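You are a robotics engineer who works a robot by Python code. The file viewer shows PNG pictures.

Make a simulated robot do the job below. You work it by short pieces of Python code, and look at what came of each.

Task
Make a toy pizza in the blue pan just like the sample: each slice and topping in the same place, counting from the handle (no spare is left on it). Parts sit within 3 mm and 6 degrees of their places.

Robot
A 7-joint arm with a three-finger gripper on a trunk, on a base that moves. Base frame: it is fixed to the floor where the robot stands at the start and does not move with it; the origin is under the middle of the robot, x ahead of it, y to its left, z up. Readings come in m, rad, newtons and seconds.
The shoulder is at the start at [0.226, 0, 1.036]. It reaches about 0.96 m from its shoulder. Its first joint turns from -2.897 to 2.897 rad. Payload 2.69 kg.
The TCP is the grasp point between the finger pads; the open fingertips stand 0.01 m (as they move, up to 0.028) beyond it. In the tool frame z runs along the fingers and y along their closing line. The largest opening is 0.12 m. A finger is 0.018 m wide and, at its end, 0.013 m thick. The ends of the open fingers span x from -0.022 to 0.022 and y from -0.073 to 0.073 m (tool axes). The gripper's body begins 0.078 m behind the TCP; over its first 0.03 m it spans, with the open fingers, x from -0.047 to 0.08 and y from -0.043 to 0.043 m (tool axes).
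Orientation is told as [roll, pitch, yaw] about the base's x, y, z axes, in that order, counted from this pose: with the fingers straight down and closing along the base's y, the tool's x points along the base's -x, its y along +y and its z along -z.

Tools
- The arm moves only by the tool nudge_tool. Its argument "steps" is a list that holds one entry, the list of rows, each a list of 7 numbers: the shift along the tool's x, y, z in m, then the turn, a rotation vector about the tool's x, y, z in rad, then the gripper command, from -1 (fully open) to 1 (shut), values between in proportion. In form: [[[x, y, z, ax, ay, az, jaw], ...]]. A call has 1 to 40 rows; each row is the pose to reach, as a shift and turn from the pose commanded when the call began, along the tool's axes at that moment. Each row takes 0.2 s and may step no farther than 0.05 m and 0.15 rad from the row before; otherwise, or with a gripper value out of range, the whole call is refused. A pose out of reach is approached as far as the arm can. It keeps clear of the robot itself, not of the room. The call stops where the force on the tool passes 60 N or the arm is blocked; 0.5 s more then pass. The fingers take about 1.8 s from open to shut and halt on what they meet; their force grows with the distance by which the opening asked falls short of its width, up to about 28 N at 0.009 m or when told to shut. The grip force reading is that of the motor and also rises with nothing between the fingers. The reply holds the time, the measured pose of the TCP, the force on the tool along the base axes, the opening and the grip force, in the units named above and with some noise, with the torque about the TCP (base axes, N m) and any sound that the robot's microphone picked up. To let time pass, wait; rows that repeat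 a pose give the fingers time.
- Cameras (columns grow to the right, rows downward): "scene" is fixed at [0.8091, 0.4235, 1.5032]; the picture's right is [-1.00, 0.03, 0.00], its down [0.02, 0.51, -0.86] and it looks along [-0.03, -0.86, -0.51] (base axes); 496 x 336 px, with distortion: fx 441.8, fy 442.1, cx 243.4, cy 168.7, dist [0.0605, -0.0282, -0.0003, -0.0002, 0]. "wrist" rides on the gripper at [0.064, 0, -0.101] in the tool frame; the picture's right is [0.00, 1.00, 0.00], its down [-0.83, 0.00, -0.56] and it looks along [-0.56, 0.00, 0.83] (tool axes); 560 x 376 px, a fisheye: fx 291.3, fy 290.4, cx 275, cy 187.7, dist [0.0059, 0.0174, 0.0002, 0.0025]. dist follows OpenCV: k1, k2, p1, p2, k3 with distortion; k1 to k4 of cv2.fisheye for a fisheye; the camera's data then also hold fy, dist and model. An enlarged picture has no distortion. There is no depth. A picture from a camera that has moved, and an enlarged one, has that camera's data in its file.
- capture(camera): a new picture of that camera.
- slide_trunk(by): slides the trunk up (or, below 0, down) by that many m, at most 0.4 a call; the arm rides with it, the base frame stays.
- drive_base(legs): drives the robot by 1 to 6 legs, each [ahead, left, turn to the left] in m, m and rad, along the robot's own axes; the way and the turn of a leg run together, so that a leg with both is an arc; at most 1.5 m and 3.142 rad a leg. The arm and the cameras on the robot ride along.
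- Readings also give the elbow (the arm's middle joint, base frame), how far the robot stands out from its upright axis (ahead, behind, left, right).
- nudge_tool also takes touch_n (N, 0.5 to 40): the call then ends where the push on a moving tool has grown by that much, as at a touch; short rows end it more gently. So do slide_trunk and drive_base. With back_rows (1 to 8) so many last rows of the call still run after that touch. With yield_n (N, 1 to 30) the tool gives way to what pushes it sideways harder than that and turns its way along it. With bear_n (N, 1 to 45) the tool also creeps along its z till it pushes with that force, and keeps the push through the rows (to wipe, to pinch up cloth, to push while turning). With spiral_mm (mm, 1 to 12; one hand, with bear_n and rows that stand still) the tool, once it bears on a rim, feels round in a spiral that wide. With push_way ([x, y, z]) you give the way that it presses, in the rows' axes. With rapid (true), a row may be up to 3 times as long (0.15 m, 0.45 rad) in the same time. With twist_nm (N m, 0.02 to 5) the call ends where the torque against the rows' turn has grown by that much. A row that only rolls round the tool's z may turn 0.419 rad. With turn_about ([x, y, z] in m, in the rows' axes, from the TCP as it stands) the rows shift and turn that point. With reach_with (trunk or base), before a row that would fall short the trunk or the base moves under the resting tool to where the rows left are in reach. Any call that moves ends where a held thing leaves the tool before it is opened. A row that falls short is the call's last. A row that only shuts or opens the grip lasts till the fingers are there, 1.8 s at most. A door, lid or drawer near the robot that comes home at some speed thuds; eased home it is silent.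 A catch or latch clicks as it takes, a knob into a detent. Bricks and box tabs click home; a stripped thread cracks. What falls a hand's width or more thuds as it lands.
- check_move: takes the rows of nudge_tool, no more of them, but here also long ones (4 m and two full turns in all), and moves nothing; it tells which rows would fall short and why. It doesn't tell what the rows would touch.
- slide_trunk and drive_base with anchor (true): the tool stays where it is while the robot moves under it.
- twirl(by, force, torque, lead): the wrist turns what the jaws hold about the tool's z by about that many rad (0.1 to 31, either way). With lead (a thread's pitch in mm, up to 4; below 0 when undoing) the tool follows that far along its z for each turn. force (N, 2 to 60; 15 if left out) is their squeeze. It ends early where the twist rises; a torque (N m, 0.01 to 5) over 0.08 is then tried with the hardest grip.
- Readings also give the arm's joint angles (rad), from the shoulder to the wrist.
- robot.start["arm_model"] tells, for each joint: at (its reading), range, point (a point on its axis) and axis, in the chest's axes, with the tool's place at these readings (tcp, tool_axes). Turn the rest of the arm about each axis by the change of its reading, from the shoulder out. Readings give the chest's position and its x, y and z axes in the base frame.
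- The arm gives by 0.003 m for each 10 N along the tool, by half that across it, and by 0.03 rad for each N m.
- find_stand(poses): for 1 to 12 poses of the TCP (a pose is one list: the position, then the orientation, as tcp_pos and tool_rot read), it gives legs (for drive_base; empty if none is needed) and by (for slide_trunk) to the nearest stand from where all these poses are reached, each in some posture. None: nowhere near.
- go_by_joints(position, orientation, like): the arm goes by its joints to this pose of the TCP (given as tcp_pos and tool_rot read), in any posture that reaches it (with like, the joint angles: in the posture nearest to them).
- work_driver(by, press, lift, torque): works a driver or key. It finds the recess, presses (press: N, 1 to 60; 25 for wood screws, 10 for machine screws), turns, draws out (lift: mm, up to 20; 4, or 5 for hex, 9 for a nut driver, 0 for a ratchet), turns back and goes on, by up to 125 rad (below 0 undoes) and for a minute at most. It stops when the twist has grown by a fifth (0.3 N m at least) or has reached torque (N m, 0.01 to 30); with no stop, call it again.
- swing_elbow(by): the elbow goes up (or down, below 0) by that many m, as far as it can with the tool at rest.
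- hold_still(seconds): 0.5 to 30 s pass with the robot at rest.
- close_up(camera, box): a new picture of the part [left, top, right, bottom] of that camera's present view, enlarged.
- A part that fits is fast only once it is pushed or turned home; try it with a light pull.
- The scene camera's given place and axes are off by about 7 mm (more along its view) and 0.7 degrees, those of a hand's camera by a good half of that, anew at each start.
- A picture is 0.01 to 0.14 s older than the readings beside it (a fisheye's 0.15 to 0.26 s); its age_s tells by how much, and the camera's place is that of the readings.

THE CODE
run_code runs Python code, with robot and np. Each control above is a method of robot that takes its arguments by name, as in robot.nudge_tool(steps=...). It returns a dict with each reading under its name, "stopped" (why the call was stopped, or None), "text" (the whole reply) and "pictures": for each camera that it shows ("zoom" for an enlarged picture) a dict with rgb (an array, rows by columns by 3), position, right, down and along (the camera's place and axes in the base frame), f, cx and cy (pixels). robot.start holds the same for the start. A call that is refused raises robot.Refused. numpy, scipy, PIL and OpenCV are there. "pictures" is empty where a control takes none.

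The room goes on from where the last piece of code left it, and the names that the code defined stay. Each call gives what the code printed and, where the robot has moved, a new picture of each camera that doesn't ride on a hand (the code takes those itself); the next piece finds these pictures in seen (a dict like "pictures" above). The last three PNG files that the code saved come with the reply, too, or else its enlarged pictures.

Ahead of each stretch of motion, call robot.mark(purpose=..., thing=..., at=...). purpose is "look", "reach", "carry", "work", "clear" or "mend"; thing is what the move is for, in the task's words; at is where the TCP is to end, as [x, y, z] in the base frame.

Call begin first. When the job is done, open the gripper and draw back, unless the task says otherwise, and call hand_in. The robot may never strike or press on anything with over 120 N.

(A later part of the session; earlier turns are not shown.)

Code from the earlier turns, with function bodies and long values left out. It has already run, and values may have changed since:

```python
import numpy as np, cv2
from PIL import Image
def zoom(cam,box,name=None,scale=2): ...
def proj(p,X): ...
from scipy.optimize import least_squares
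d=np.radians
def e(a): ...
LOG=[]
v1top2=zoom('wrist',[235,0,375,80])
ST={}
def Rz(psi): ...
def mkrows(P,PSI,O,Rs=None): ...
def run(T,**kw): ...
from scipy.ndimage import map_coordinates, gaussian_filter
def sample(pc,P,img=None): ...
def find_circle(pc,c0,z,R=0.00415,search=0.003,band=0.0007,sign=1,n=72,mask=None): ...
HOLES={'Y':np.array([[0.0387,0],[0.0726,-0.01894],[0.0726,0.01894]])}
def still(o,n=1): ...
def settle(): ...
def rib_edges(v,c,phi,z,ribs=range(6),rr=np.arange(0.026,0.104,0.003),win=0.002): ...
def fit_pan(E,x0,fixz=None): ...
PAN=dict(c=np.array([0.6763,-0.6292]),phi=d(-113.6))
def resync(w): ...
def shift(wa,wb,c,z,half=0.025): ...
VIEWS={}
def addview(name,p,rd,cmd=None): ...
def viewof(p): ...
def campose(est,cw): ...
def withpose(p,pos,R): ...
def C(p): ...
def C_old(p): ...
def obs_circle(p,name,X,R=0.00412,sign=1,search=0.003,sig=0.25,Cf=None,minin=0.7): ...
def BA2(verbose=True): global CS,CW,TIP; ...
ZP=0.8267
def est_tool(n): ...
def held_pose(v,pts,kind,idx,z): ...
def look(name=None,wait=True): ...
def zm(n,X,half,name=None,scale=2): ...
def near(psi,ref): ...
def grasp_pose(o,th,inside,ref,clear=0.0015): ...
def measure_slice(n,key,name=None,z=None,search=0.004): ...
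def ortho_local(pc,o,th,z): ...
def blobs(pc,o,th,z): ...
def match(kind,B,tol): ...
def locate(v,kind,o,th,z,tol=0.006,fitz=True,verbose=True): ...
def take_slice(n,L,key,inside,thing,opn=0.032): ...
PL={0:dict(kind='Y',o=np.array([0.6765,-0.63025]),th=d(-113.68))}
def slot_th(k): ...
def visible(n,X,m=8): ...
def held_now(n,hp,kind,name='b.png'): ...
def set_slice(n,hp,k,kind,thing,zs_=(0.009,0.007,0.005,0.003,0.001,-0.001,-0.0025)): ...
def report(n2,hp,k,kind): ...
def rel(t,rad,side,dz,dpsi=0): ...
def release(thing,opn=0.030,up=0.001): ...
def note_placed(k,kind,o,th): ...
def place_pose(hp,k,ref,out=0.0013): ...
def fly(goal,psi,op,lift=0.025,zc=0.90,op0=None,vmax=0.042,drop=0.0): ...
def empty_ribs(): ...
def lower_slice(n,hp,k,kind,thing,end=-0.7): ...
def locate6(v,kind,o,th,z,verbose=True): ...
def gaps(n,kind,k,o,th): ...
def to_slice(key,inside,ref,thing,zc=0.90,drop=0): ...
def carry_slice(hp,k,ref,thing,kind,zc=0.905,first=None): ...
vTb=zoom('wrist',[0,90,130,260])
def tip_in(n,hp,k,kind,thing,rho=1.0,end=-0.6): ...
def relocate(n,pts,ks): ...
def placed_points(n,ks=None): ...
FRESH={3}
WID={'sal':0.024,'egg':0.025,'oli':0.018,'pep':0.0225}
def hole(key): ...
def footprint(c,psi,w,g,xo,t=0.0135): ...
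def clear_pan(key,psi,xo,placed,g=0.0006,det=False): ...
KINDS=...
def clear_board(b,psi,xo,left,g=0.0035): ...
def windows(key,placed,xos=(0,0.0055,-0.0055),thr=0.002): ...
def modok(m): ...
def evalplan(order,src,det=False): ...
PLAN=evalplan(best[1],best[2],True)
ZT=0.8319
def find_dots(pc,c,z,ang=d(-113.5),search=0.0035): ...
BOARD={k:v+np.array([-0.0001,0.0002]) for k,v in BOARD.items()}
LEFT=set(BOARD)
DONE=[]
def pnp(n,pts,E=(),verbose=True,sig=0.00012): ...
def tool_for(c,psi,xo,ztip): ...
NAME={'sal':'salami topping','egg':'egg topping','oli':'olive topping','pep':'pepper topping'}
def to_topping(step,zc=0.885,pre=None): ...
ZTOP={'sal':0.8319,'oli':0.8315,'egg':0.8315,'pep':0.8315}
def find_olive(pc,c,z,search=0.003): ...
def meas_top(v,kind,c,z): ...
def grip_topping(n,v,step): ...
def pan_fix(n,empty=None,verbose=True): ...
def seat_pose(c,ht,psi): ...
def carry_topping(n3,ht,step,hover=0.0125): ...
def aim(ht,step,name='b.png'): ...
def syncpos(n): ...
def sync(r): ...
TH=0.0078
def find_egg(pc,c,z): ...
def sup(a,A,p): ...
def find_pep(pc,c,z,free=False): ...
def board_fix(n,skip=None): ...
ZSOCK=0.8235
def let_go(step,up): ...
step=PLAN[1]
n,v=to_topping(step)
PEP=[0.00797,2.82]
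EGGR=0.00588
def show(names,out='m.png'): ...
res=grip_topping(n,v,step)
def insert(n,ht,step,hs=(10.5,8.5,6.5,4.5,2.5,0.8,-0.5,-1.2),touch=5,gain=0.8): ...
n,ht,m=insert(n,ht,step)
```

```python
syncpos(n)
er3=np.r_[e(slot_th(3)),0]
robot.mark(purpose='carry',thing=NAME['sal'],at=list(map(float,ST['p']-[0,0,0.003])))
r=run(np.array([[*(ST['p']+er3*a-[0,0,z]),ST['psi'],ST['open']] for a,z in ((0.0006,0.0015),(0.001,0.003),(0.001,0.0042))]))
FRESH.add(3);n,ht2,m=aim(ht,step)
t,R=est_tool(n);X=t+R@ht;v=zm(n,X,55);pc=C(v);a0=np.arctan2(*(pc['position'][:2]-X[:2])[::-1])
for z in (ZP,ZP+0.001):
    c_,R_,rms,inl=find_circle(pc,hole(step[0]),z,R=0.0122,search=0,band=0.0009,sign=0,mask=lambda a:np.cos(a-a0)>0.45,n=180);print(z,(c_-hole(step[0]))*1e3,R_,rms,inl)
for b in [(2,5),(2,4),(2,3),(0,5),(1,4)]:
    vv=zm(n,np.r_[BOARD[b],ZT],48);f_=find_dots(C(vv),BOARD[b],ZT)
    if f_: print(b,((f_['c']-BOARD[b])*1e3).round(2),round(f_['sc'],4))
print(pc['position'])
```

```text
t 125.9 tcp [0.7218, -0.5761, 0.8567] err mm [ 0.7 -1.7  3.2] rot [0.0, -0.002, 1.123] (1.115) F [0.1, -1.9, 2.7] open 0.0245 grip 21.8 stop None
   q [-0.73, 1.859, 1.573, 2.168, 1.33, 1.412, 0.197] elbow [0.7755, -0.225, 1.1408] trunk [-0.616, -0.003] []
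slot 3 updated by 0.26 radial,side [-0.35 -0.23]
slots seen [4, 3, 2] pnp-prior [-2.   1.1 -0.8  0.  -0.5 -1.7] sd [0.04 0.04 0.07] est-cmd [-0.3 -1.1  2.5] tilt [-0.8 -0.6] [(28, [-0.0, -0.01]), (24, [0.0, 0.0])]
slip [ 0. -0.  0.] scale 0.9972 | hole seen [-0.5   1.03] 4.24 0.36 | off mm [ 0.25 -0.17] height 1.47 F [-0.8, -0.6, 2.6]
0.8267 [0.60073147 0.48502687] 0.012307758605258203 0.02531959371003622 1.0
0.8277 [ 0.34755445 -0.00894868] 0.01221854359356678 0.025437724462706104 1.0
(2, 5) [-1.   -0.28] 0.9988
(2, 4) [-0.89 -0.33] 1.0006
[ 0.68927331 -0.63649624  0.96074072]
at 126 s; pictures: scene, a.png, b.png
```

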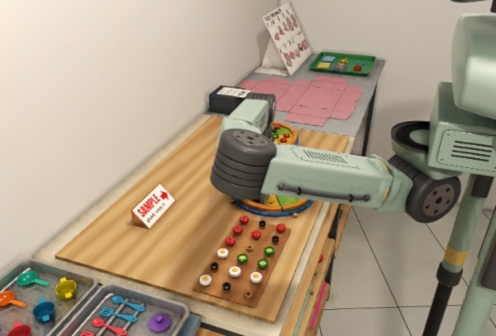

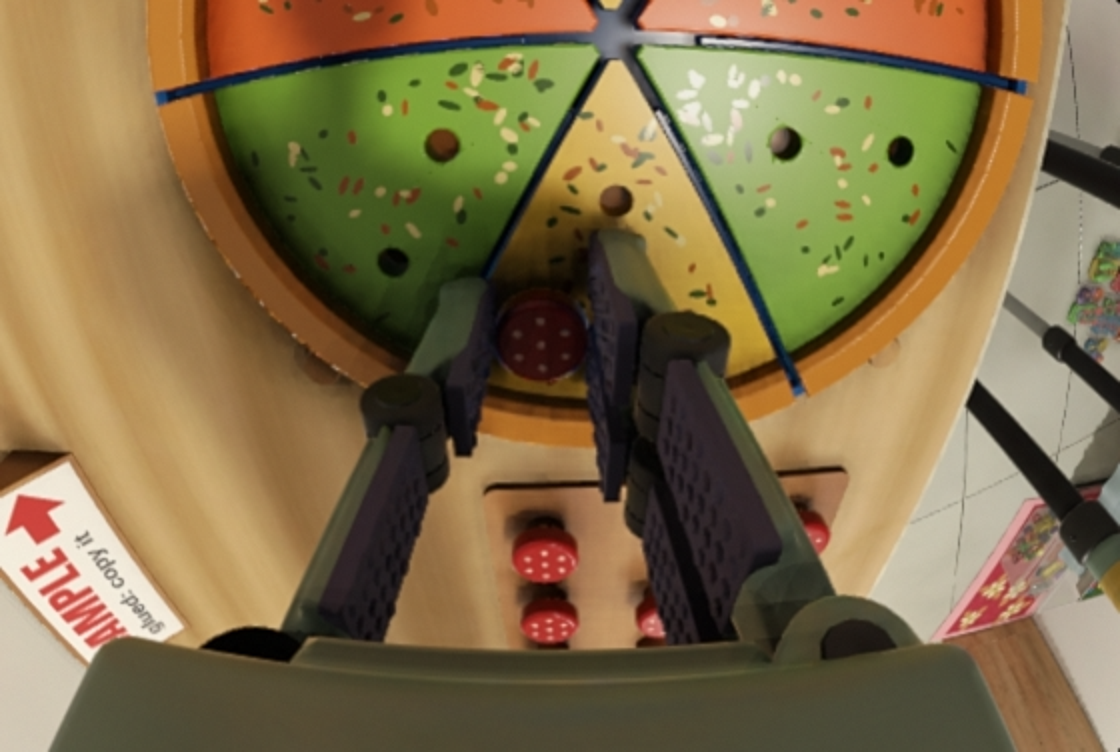

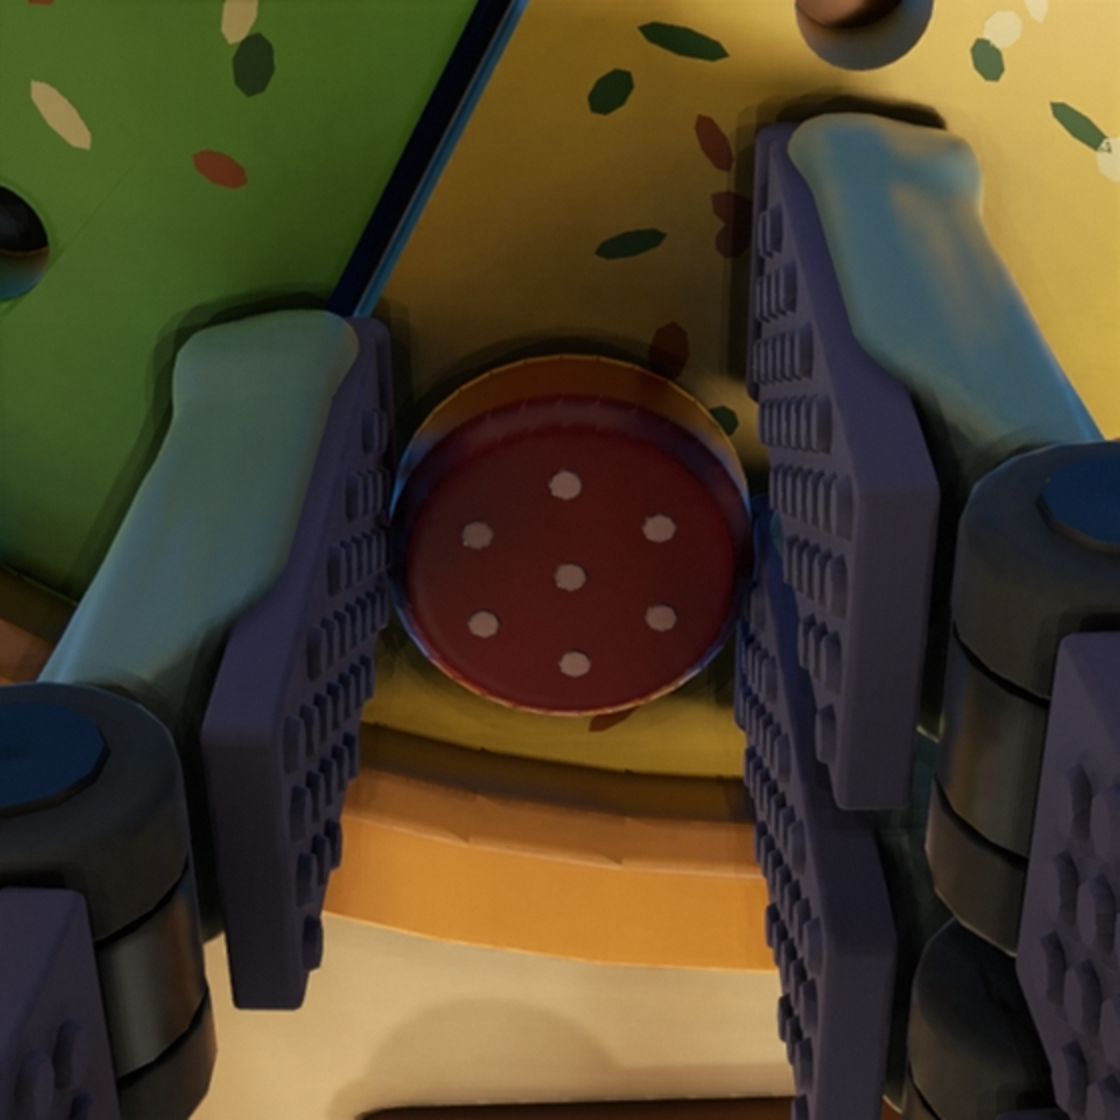

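```python
THK={'sal':0.0089,'oli':0.0081,'egg':0.0084,'pep':0.0084}
WID.update(sal=0.0245,egg=0.0247)
def nominal(key,rho=0.0013):
    k,i=key;t=slot_th(k);a,b=HOLES[PL[k]['kind']][i];return PAN['c']+(a+rho)*e(t)+b*e(t+np.pi/2)
def let_go(step,up):
    kind=step[1];g=ST['p']+[0,0,up];opn=ST['r']['opening']+0.0036
    robot.mark(purpose='clear',thing=NAME[kind],at=list(map(float,g)))
    run(np.array([[*g,ST['psi'],ST['open']],[*g,ST['psi'],opn]]) if up>0.0004 else still(opn));DONE.append(step[0]);FRESH.add(step[0][0])
def finish(n,step):
    """take off the pressure, then open"""
    over=VIEWS[n]['est'][2]-ST['p'][2]
    let_go(step,max(0,over-0.0008));ST['p'][:2]=VIEWS[n]['est'][:2]
def grip_topping(n,v,step):
    key,kind,b,p1,p2,xo=step[:6]
    m=meas_top(v,kind,BOARD[b],ZTOP[kind]);print('seen',((m[0]-BOARD[b])*1e3).round(2),'scale',round(m[1],4),m[2] and np.degrees(m[2]).round(1))
    c=m[0];syncpos(n);psi=ST['psi'];G=tool_for(c,psi,xo,0.8256)
    dz=ST['p'][2]-G[2];op=ST['open']
    robot.mark(purpose='reach',thing=NAME[kind],at=list(map(float,G)))
    r=run(np.array([[*(G+[0,0,dz*f_]),psi,op] for f_ in (0.72,0.45,0.2,0.05,0)]),touch_n=4)
    if r['stopped']: return None
    n2,w=look(wait=False);v2=zm(n2,np.r_[c,ZT],55,'a.png');m=meas_top(v2,kind,c,ZTOP[kind])
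    if m is None or np.linalg.norm(m[0]-c)>0.004: print('moved?');return None
    r=run(still(WID[kind]-0.008,2))
    n3,w=look(wait=False);board_fix(n3,skip=b);v3=zm(n3,np.r_[c,ZT],55,'c.png');m=meas_top(v3,kind,c,ZTOP[kind]);t,R=est_tool(n3)
    ht=R.T@(np.r_[m[0],ZTOP[kind]]-t);print('held mm',(ht*1e3).round(2),'scale',round(m[1],4),'z by scale',round(((C(v3)['position'][2]-ZTOP[kind])*(1-1/m[1]))*1e3,2))
    return n3,ht,m
def run(T,**kw):
    rows=mkrows(T[:,:3],T[:,3],T[:,4])
    r=robot.nudge_tool(steps=[rows],**kw)
    ST['r']=r; ST['open']=T[-1,4]
    if r['stopped']: sync(r)
    else: ST['p']=T[-1,:3].copy();ST['psi']=T[-1,3];ST['R']=Rz(T[-1,3])
    LOG.append(r['text'])
    known=('time_s','tcp_pos','tool_rot','ft_force','wrist_torque','opening','finger_force','joint','elbow','trunk','robot x','stands','chest')
    print('t',r['time_s'],'tcp',r['tcp_pos'],'F',r['ft_force'],'open',r['opening'],'grip',r['finger_force'],'q4,q7',r['joint angles'][3],r['joint angles'][6],'elbow z',r['elbow'][2],[l[:70] for l in r['text'].split('\n') if not l.startswith(known)])
    return r
finish(n,step)
step=PLAN[2];TH=THK[step[1]]
n,v=to_topping(step)
res=grip_topping(n,v,step)
if res: n3,ht,m=res;n,ht,m=carry_topping(n3,ht,step,hover=0.012)
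```

```text
t 127.1 tcp [0.7219, -0.5736, 0.8559] F [0.3, 0.6, 0.4] open 0.0278 grip 0.1 q4,q7 2.171 0.199 elbow z 1.1409 []
9 every row is in reach
t 129.5 tcp [0.7439, -0.2857, 0.8698] F [-1.3, -0.5, 1.0] open 0.031 grip 0.1 q4,q7 2.44 1.368 elbow z 1.082 []
pnp-prior [ 0.1  1.   0.4 -1.4 -0.   2.5] sd [0.21 0.19 0.25] est-cmd [0.8 1.4 0.5] tilt [2.3 2. ] [(1, [0.13, -0.04]), (1, [-0.11, 0.1]), (1, [-0.0, -0.01]), (1, [0.18, -0.07]), (1, [-0.07, 0.02]), (1, [-0.0, 0.03])]
seen [ 0.09 -0.08] scale 0.9958 None
t 131.5 tcp [0.7429, -0.2873, 0.8523] F [-0.3, 1.0, -0.1] open 0.031 grip 0.2 q4,q7 2.454 1.356 elbow z 1.0781 []
t 132.7 tcp [0.7427, -0.2872, 0.8526] F [-0.2, -1.5, 0.5] open 0.0238 grip 16.9 q4,q7 2.454 1.356 elbow z 1.0781 ['mean force: [-0.31, 0.06, -0.15]']
pnp-prior [-0.1  0.3  0.8 -1.5  0.2  1.6] sd [0.19 0.18 0.24] est-cmd [-0.4 -0.5 -0. ] tilt [1.6 1.9] [(1, [0.1, -0.05]), (1, [-0.11, 0.13]), (1, [-0.02, -0.03]), (1, [0.18, -0.07]), (1, [-0.04, 0.04])]
held mm [-6.12  0.03 21.79] scale 0.9856 z by scale -1.85
15 every row is in reach
t 136.1 tcp [0.7428, -0.6075, 0.8682] F [0.0, 0.0, -0.1] open 0.0238 grip 16.7 q4,q7 2.033 0.763 elbow z 1.1307 []
slot 3 updated by 0.3 radial,side [-0.05 -0.11]
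slots seen [4, 3, 2, 5] pnp-prior [-0.4  0.5  0.1 -0.  -1.  -0.2] sd [0.05 0.05 0.08] est-cmd [-0.6  0.5 -0.9] tilt [3.2 1.5] [(19, [-0.02, -0.03]), (25, [0.01, -0.0]), (26, [0.0, 0.02])]
slip [-0.08 -0.01 -0.  ] scale 0.9879 | hole seen [1.31 1.36] 3.66 0.47 | off mm [-0.6   0.64] height 11.11 F [-0.3, -1.2, 0.0]
at 137 s; pictures: scene, c.png, a.png, b.png
```

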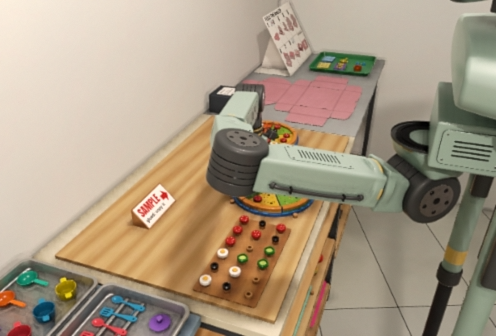

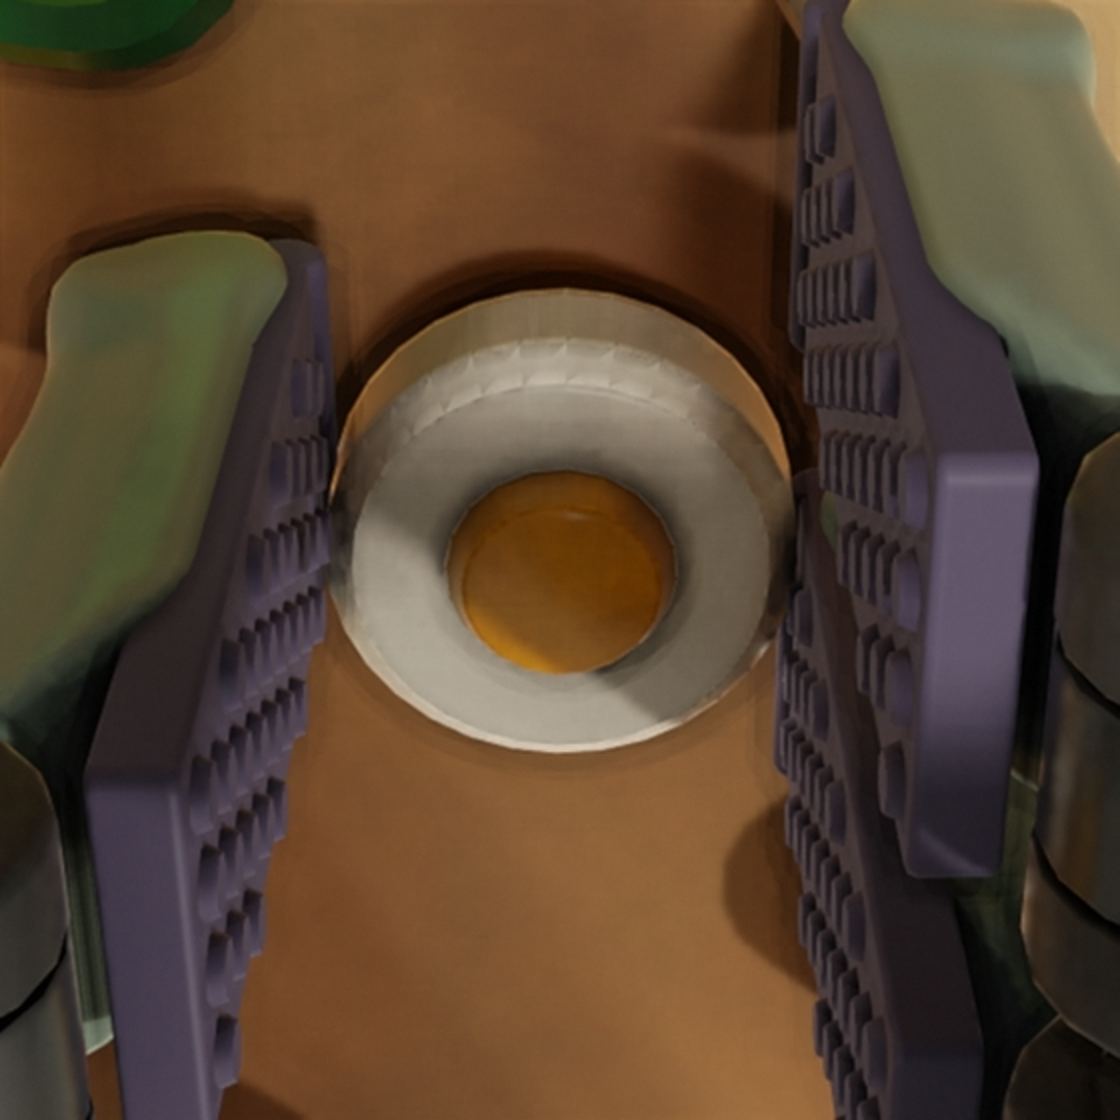

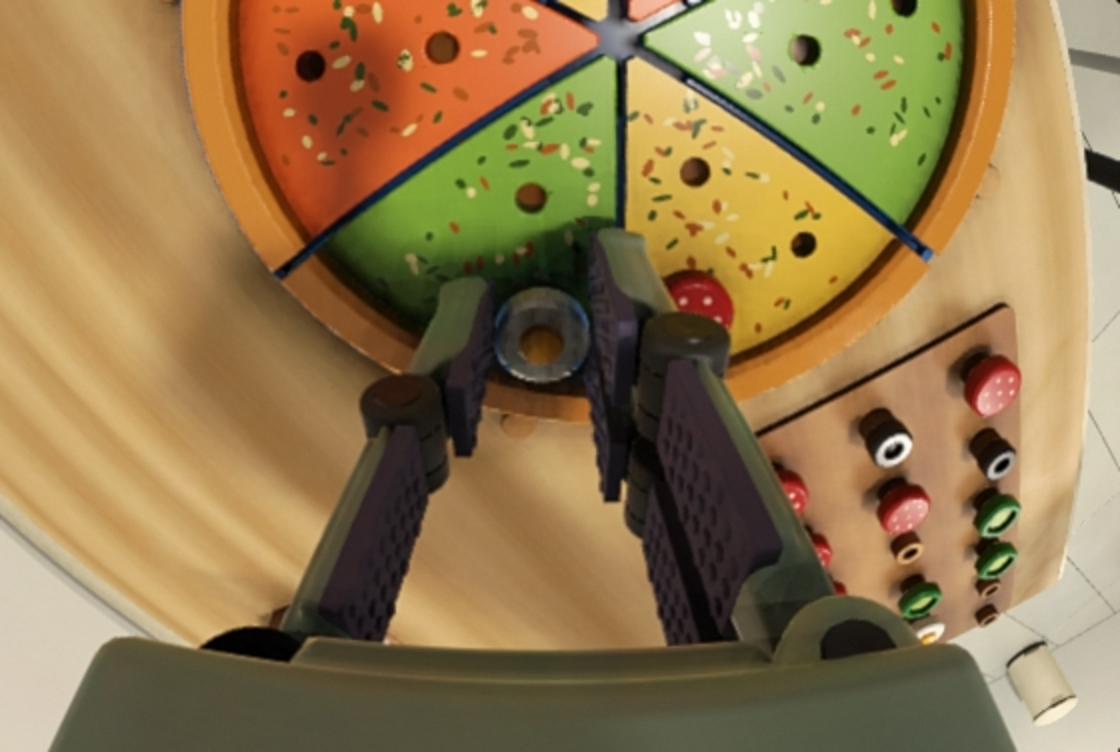

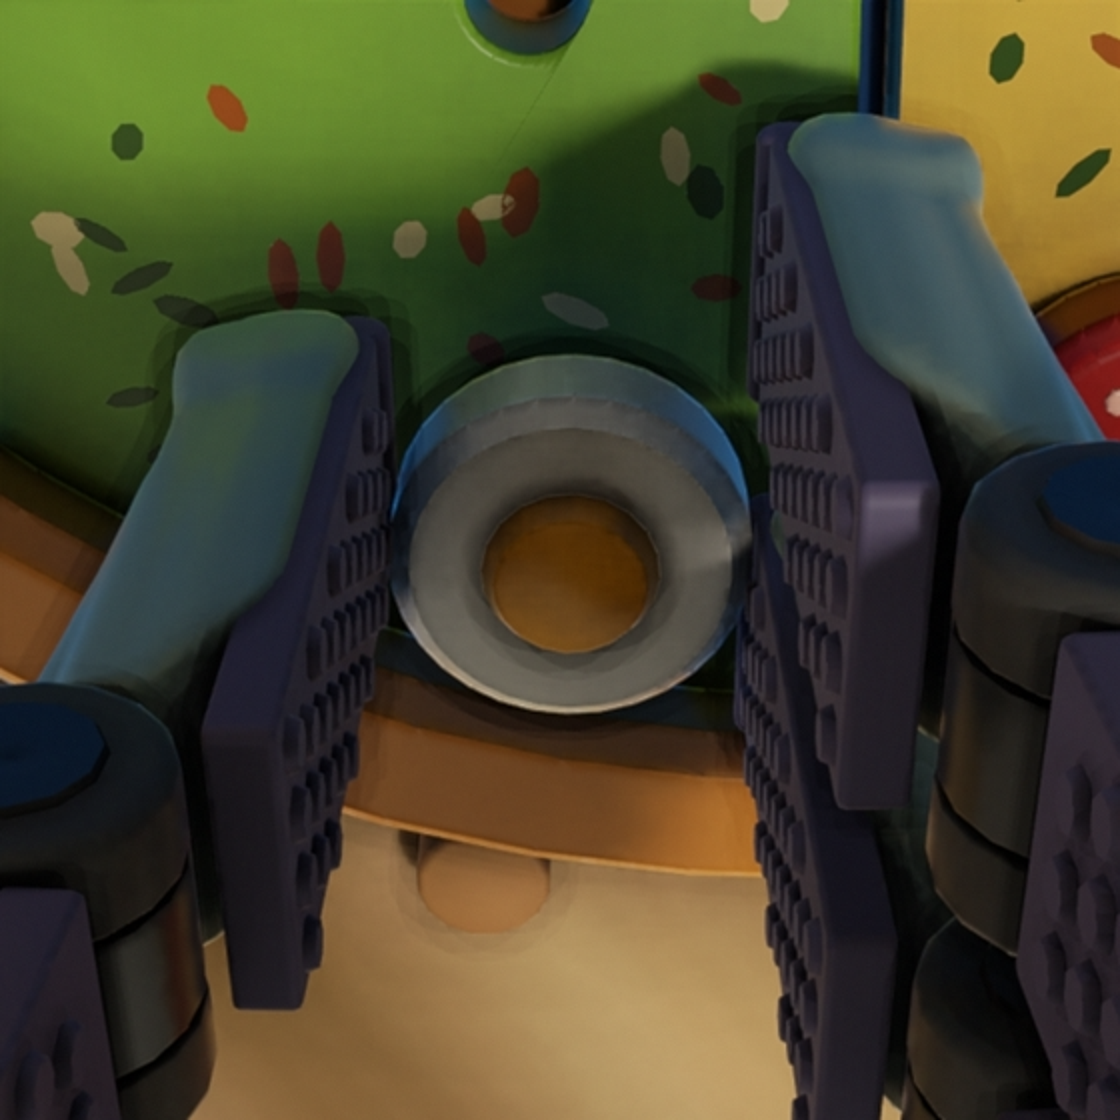

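```python
import inspect
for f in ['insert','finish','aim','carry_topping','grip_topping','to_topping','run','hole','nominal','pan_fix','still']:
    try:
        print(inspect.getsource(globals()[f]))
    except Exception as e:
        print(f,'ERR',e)
print(step,ht,m,TH,ZTOP,THK,WID)
print(ST)
```

```text
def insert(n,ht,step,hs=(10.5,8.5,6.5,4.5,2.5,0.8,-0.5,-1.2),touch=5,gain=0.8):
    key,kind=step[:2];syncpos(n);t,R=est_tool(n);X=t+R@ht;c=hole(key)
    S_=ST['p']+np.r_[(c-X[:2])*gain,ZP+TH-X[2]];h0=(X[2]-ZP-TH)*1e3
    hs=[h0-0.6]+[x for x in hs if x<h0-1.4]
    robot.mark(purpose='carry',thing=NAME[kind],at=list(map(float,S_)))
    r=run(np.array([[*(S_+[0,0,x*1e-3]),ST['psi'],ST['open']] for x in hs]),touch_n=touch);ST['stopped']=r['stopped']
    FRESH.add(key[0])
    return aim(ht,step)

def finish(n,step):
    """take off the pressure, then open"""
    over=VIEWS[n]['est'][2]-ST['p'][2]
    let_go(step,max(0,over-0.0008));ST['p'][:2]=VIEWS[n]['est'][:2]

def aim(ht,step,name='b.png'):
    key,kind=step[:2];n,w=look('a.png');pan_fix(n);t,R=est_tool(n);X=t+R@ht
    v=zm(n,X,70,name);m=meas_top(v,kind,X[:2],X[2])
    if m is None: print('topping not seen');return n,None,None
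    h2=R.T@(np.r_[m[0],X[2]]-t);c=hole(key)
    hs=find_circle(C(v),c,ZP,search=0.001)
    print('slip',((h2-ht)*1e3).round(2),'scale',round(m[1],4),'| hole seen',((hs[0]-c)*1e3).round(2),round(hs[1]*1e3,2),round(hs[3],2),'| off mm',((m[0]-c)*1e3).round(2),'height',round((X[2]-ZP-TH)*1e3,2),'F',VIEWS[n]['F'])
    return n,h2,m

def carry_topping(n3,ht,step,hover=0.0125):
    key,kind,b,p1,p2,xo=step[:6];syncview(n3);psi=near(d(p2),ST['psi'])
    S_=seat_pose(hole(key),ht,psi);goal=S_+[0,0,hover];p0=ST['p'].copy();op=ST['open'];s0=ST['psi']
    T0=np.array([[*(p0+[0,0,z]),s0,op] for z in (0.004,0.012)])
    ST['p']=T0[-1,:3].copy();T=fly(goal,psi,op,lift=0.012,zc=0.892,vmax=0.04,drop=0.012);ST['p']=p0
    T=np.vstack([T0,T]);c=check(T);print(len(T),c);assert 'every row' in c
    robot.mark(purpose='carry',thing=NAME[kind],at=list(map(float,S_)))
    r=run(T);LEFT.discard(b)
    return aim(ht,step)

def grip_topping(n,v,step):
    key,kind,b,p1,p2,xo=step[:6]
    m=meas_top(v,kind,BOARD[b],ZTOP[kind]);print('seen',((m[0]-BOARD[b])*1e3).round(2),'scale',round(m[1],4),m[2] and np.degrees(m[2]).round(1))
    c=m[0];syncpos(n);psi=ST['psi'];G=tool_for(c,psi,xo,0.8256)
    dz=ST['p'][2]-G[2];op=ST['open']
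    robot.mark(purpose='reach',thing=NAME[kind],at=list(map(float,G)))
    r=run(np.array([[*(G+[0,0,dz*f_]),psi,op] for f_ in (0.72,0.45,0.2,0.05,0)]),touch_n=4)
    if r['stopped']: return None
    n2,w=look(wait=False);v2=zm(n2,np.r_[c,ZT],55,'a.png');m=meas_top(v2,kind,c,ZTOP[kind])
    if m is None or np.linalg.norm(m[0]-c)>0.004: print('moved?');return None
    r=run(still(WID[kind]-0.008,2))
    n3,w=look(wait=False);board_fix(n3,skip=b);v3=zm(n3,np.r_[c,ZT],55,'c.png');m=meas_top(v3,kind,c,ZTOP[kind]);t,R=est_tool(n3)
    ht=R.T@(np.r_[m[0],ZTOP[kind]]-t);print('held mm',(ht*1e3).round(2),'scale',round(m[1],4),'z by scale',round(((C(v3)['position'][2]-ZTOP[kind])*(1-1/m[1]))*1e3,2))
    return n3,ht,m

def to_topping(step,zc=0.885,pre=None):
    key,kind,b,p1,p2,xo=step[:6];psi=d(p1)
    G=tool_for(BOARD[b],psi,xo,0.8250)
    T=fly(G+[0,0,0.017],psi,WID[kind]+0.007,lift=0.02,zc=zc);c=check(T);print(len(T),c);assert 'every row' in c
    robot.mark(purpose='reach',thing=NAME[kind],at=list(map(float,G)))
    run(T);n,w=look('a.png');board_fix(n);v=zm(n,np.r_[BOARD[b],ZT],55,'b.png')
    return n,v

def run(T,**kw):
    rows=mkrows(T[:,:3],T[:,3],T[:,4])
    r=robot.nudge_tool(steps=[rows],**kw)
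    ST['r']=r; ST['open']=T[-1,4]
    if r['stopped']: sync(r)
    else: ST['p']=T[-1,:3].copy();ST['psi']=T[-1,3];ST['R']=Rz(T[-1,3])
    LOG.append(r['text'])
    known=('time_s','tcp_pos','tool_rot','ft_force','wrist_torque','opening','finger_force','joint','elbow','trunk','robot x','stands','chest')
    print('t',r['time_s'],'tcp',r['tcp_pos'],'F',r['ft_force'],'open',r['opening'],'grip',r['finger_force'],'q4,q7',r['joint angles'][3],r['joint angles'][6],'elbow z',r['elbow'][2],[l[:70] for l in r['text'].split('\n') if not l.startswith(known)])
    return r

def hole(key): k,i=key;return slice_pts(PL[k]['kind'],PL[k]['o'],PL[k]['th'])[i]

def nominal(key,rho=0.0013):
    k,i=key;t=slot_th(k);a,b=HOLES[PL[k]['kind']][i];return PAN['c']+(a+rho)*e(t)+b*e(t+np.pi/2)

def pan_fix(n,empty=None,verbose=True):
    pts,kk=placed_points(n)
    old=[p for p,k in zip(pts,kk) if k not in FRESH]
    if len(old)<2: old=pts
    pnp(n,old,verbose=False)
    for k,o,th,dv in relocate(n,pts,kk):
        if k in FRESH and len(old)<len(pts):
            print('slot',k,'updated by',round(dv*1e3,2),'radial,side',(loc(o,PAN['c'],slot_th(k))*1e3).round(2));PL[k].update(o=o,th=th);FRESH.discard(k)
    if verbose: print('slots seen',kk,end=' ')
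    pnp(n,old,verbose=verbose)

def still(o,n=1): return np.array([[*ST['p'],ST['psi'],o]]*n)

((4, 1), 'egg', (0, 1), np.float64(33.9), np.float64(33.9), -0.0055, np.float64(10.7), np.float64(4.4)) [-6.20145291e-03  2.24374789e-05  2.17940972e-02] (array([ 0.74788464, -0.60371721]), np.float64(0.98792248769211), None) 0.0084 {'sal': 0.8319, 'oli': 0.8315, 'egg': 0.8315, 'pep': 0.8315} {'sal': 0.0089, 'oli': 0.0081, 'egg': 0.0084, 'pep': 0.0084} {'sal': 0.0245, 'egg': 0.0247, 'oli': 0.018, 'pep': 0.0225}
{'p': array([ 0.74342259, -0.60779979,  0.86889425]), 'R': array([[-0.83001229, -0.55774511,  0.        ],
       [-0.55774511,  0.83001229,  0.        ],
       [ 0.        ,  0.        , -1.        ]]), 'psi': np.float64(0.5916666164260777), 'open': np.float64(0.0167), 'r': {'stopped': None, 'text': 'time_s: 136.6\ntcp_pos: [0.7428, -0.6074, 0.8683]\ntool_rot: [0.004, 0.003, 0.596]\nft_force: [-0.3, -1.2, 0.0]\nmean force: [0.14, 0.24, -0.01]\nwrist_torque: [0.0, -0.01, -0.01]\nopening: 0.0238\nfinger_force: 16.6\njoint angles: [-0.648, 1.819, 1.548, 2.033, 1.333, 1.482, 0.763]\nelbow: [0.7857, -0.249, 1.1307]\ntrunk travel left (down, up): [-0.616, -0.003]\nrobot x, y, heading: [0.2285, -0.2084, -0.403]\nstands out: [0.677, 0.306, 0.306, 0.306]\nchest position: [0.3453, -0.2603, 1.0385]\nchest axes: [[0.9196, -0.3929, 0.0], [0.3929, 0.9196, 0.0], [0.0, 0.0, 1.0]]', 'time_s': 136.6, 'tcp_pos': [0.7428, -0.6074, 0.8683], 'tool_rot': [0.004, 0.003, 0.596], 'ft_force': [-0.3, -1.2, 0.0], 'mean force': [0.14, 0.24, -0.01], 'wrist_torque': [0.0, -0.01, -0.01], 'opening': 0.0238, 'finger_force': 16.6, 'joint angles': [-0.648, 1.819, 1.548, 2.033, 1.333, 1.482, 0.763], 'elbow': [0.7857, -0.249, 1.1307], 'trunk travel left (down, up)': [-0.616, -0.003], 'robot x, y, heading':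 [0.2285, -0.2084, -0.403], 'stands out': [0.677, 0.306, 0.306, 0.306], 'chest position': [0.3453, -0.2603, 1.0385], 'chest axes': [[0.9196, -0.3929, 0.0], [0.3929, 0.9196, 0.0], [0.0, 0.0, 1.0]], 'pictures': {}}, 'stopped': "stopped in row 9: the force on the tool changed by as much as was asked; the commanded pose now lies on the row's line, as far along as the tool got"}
at 137 s; pictures: none, as the robot has not moved
```

```python
n,ht,m=aim(ht,step)
print(hole(step[0]),nominal(step[0]),(nominal(step[0])-hole(step[0]))*1e3)
```

```text
slots seen [4, 3, 2, 5] pnp-prior [-0.4  0.5  0.1 -0.2 -0.7 -0.2] sd [0.04 0.05 0.07] est-cmd [-0.6  0.6 -0.9] tilt [3.1 1.8] [(20, [-0.01, -0.02]), (14, [0.0, 0.0]), (25, [0.01, 0.0]), (25, [0.0, 0.01])]
slip [-0. -0. -0.] scale 0.9887 | hole seen [1.39 1.36] 3.62 0.38 | off mm [-0.58  0.67] height 11.13 F [-0.4, 0.9, 0.1]
[ 0.74848481 -0.60435908] [ 0.75016739 -0.60400539] [1.68258437 0.35369335]
at 137 s; pictures: scene, a.png, b.png
```

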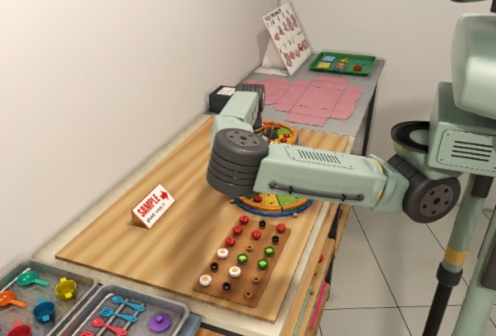

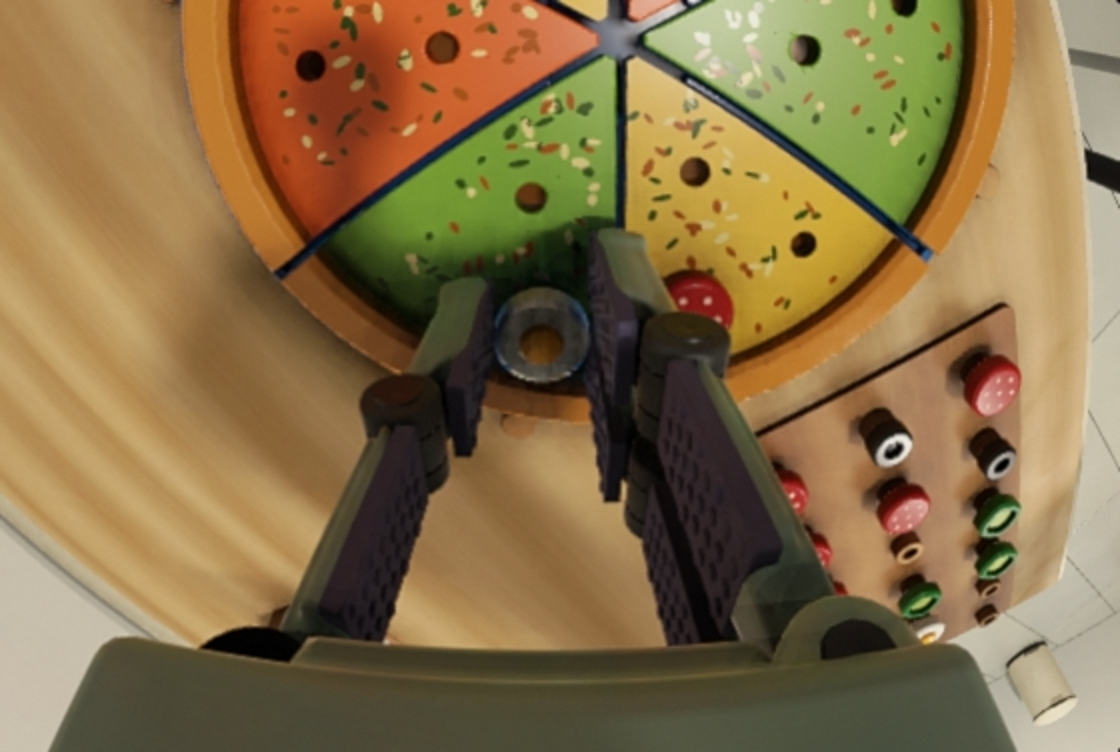

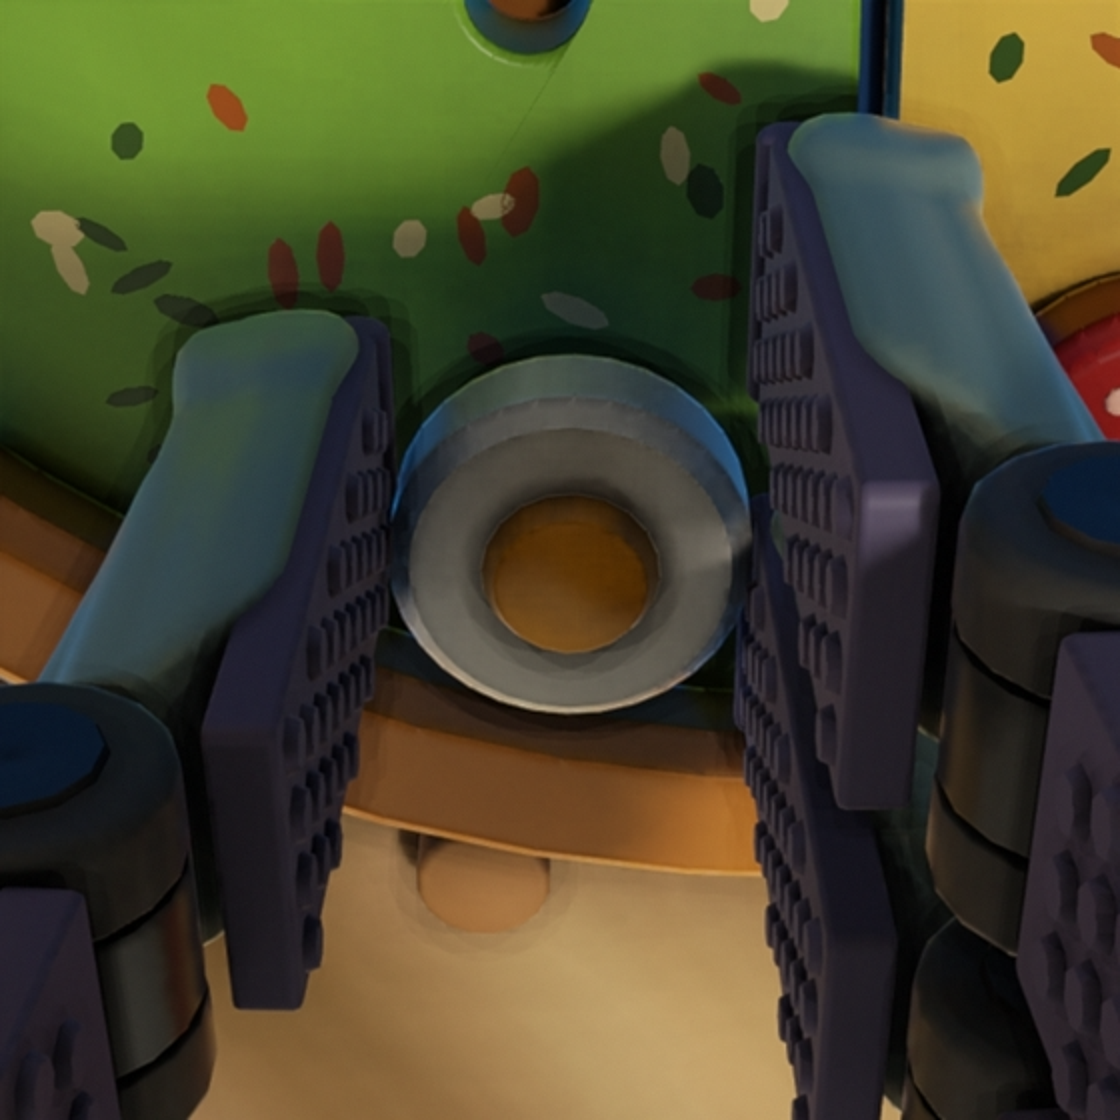

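```python
def insert(n,ht,step,hs=(10.5,8.5,6.5,4.5,2.8,1.4,0.2,-0.7),touch=7,gain=0.85,drag=0.8):
    key,kind=step[:2];syncpos(n);t,R=est_tool(n);X=t+R@ht;c=hole(key)
    S_=ST['p']+np.r_[(c-X[:2])*gain,ZP+TH-X[2]];h0=(X[2]-ZP-TH)*1e3
    dv=nominal(key)-c
    if np.linalg.norm(dv)<0.0009: dv=dv*0
    dv=dv*drag
    hs=[h0-0.6]+[x for x in hs if x<h0-1.4]
    fr=lambda x: float(np.clip((4.5-x)/3.1,0,1))
    robot.mark(purpose='carry',thing=NAME[kind],at=list(map(float,S_+np.r_[dv,0])))
    r=run(np.array([[*(S_+np.r_[dv*fr(x),x*1e-3]),ST['psi'],ST['open']] for x in hs]),touch_n=touch);ST['stopped']=r['stopped']
    FRESH.add(key[0]);print('drag',(dv*1e3).round(2))
    return aim(ht,step)
n,ht,m=insert(n,ht,step)
print(ST['stopped'])
```

```text
t 138.9 tcp [0.7454, -0.609, 0.8576] F [0.1, 0.1, -0.6] open 0.0238 grip 16.1 q4,q7 2.032 0.764 elbow z 1.1222 []
drag [1.35 0.28]
slot 4 updated by 0.66 radial,side [0.27 0.26]
slots seen [4, 3, 2, 5] pnp-prior [-0.9  0.8 -0.1  0.7 -0.3  0.4] sd [0.03 0.04 0.07] est-cmd [ 0.  -0.6  1.3] tilt [3.  1.8] [(16, [-0.02, 0.01]), (26, [0.01, -0.0]), (23, [0.0, 0.0])]
slip [0.01 0.01 0.  ] scale 0.9882 | hole seen [1.55 1.58] 4.03 0.51 | off mm [ 0.49 -0.23] height 0.64 F [0.0, -0.3, 0.8]
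None
at 139 s; pictures: scene, a.png, b.png
```

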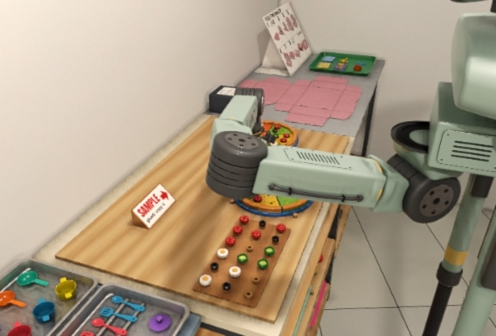

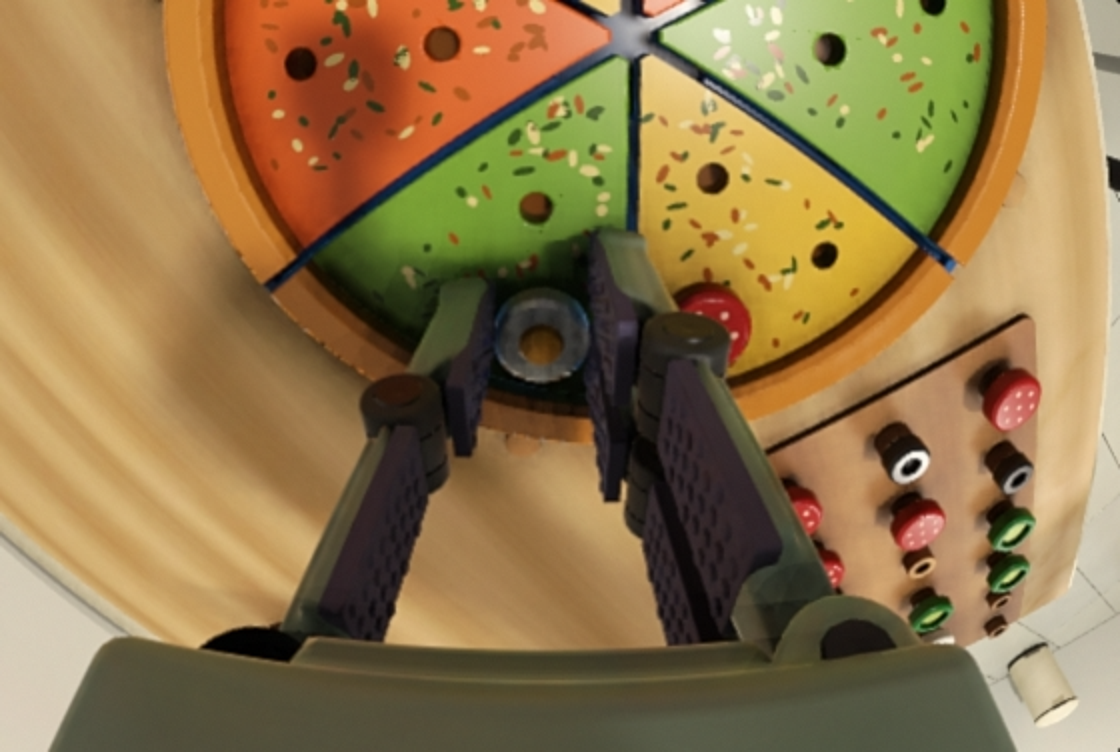

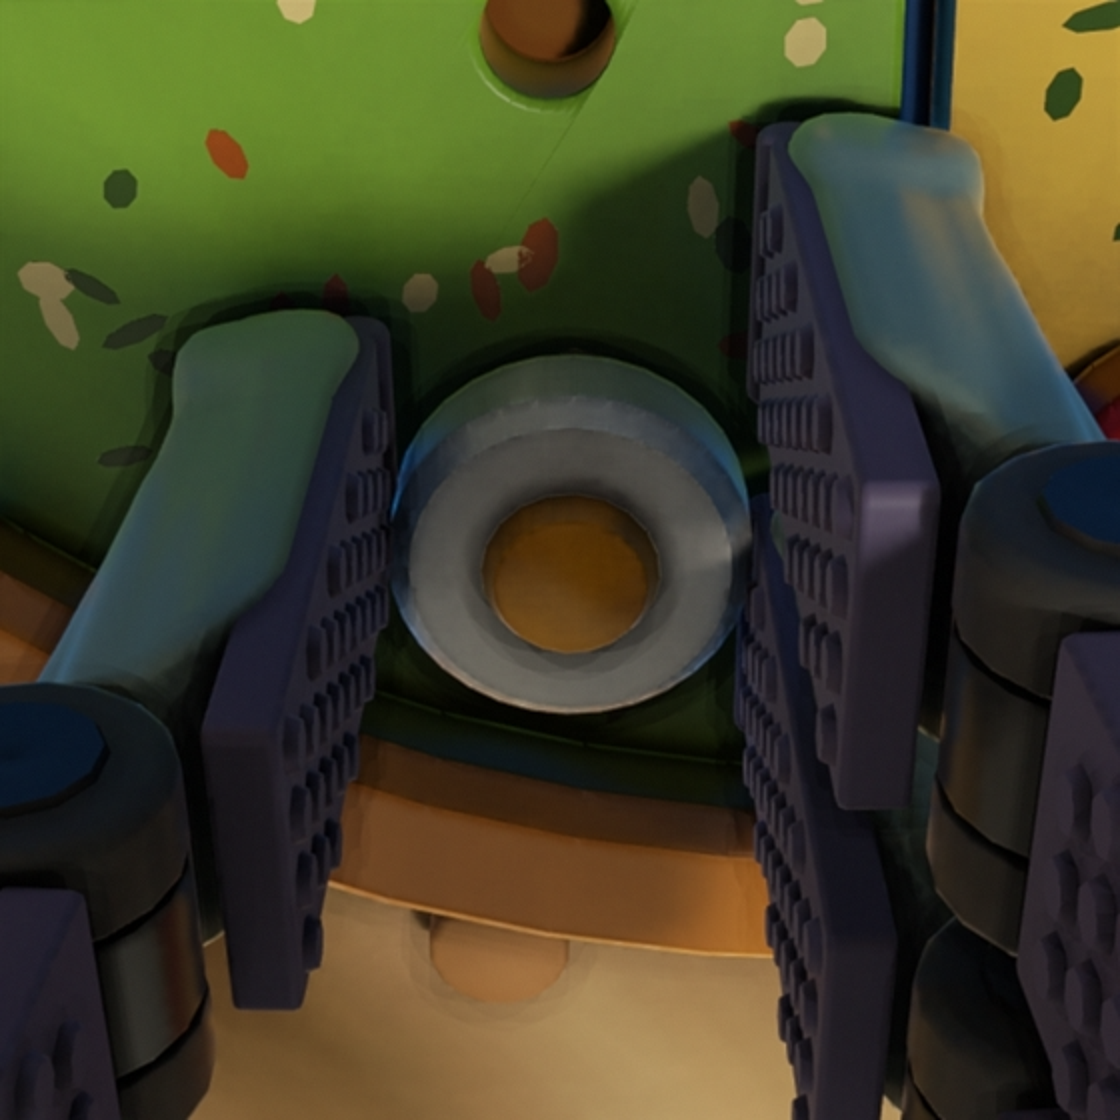

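```python
def home(n,ht,step,extra=0.0008):
    t,R=est_tool(n);X=t+R@ht;h=X[2]-ZP-TH
    g=ST['p']-[0,0,max(h,0)+extra]
    robot.mark(purpose='work',thing=NAME[step[1]],at=list(map(float,g)))
    run(np.array([[*g,ST['psi'],ST['open']]]));FRESH.add(step[0][0])
    return aim(ht,step)
n,ht,m=home(n,ht,step,0.001)
```

```text
t 139.8 tcp [0.7456, -0.6076, 0.857] F [-0.1, 0.4, 2.0] open 0.0238 grip 17.1 q4,q7 2.032 0.763 elbow z 1.1215 []
slot 4 updated by 0.1 radial,side [0.37 0.27]
slots seen [4, 3, 2, 5] pnp-prior [-1.3 -0.4 -0.3 -0.8 -0.2  0.1] sd [0.03 0.04 0.07] est-cmd [ 0.1 -0.6  2.2] tilt [2.7 0.8] [(16, [-0.01, 0.0]), (27, [0.01, -0.01]), (24, [-0.0, 0.01])]
slip [-0. -0. -0.] scale 0.9894 | hole seen [1.3  1.17] 4.07 0.44 | off mm [ 0.47 -0.17] height -0.13 F [0.2, -0.2, 3.3]
at 140 s; pictures: scene, a.png, b.png
```

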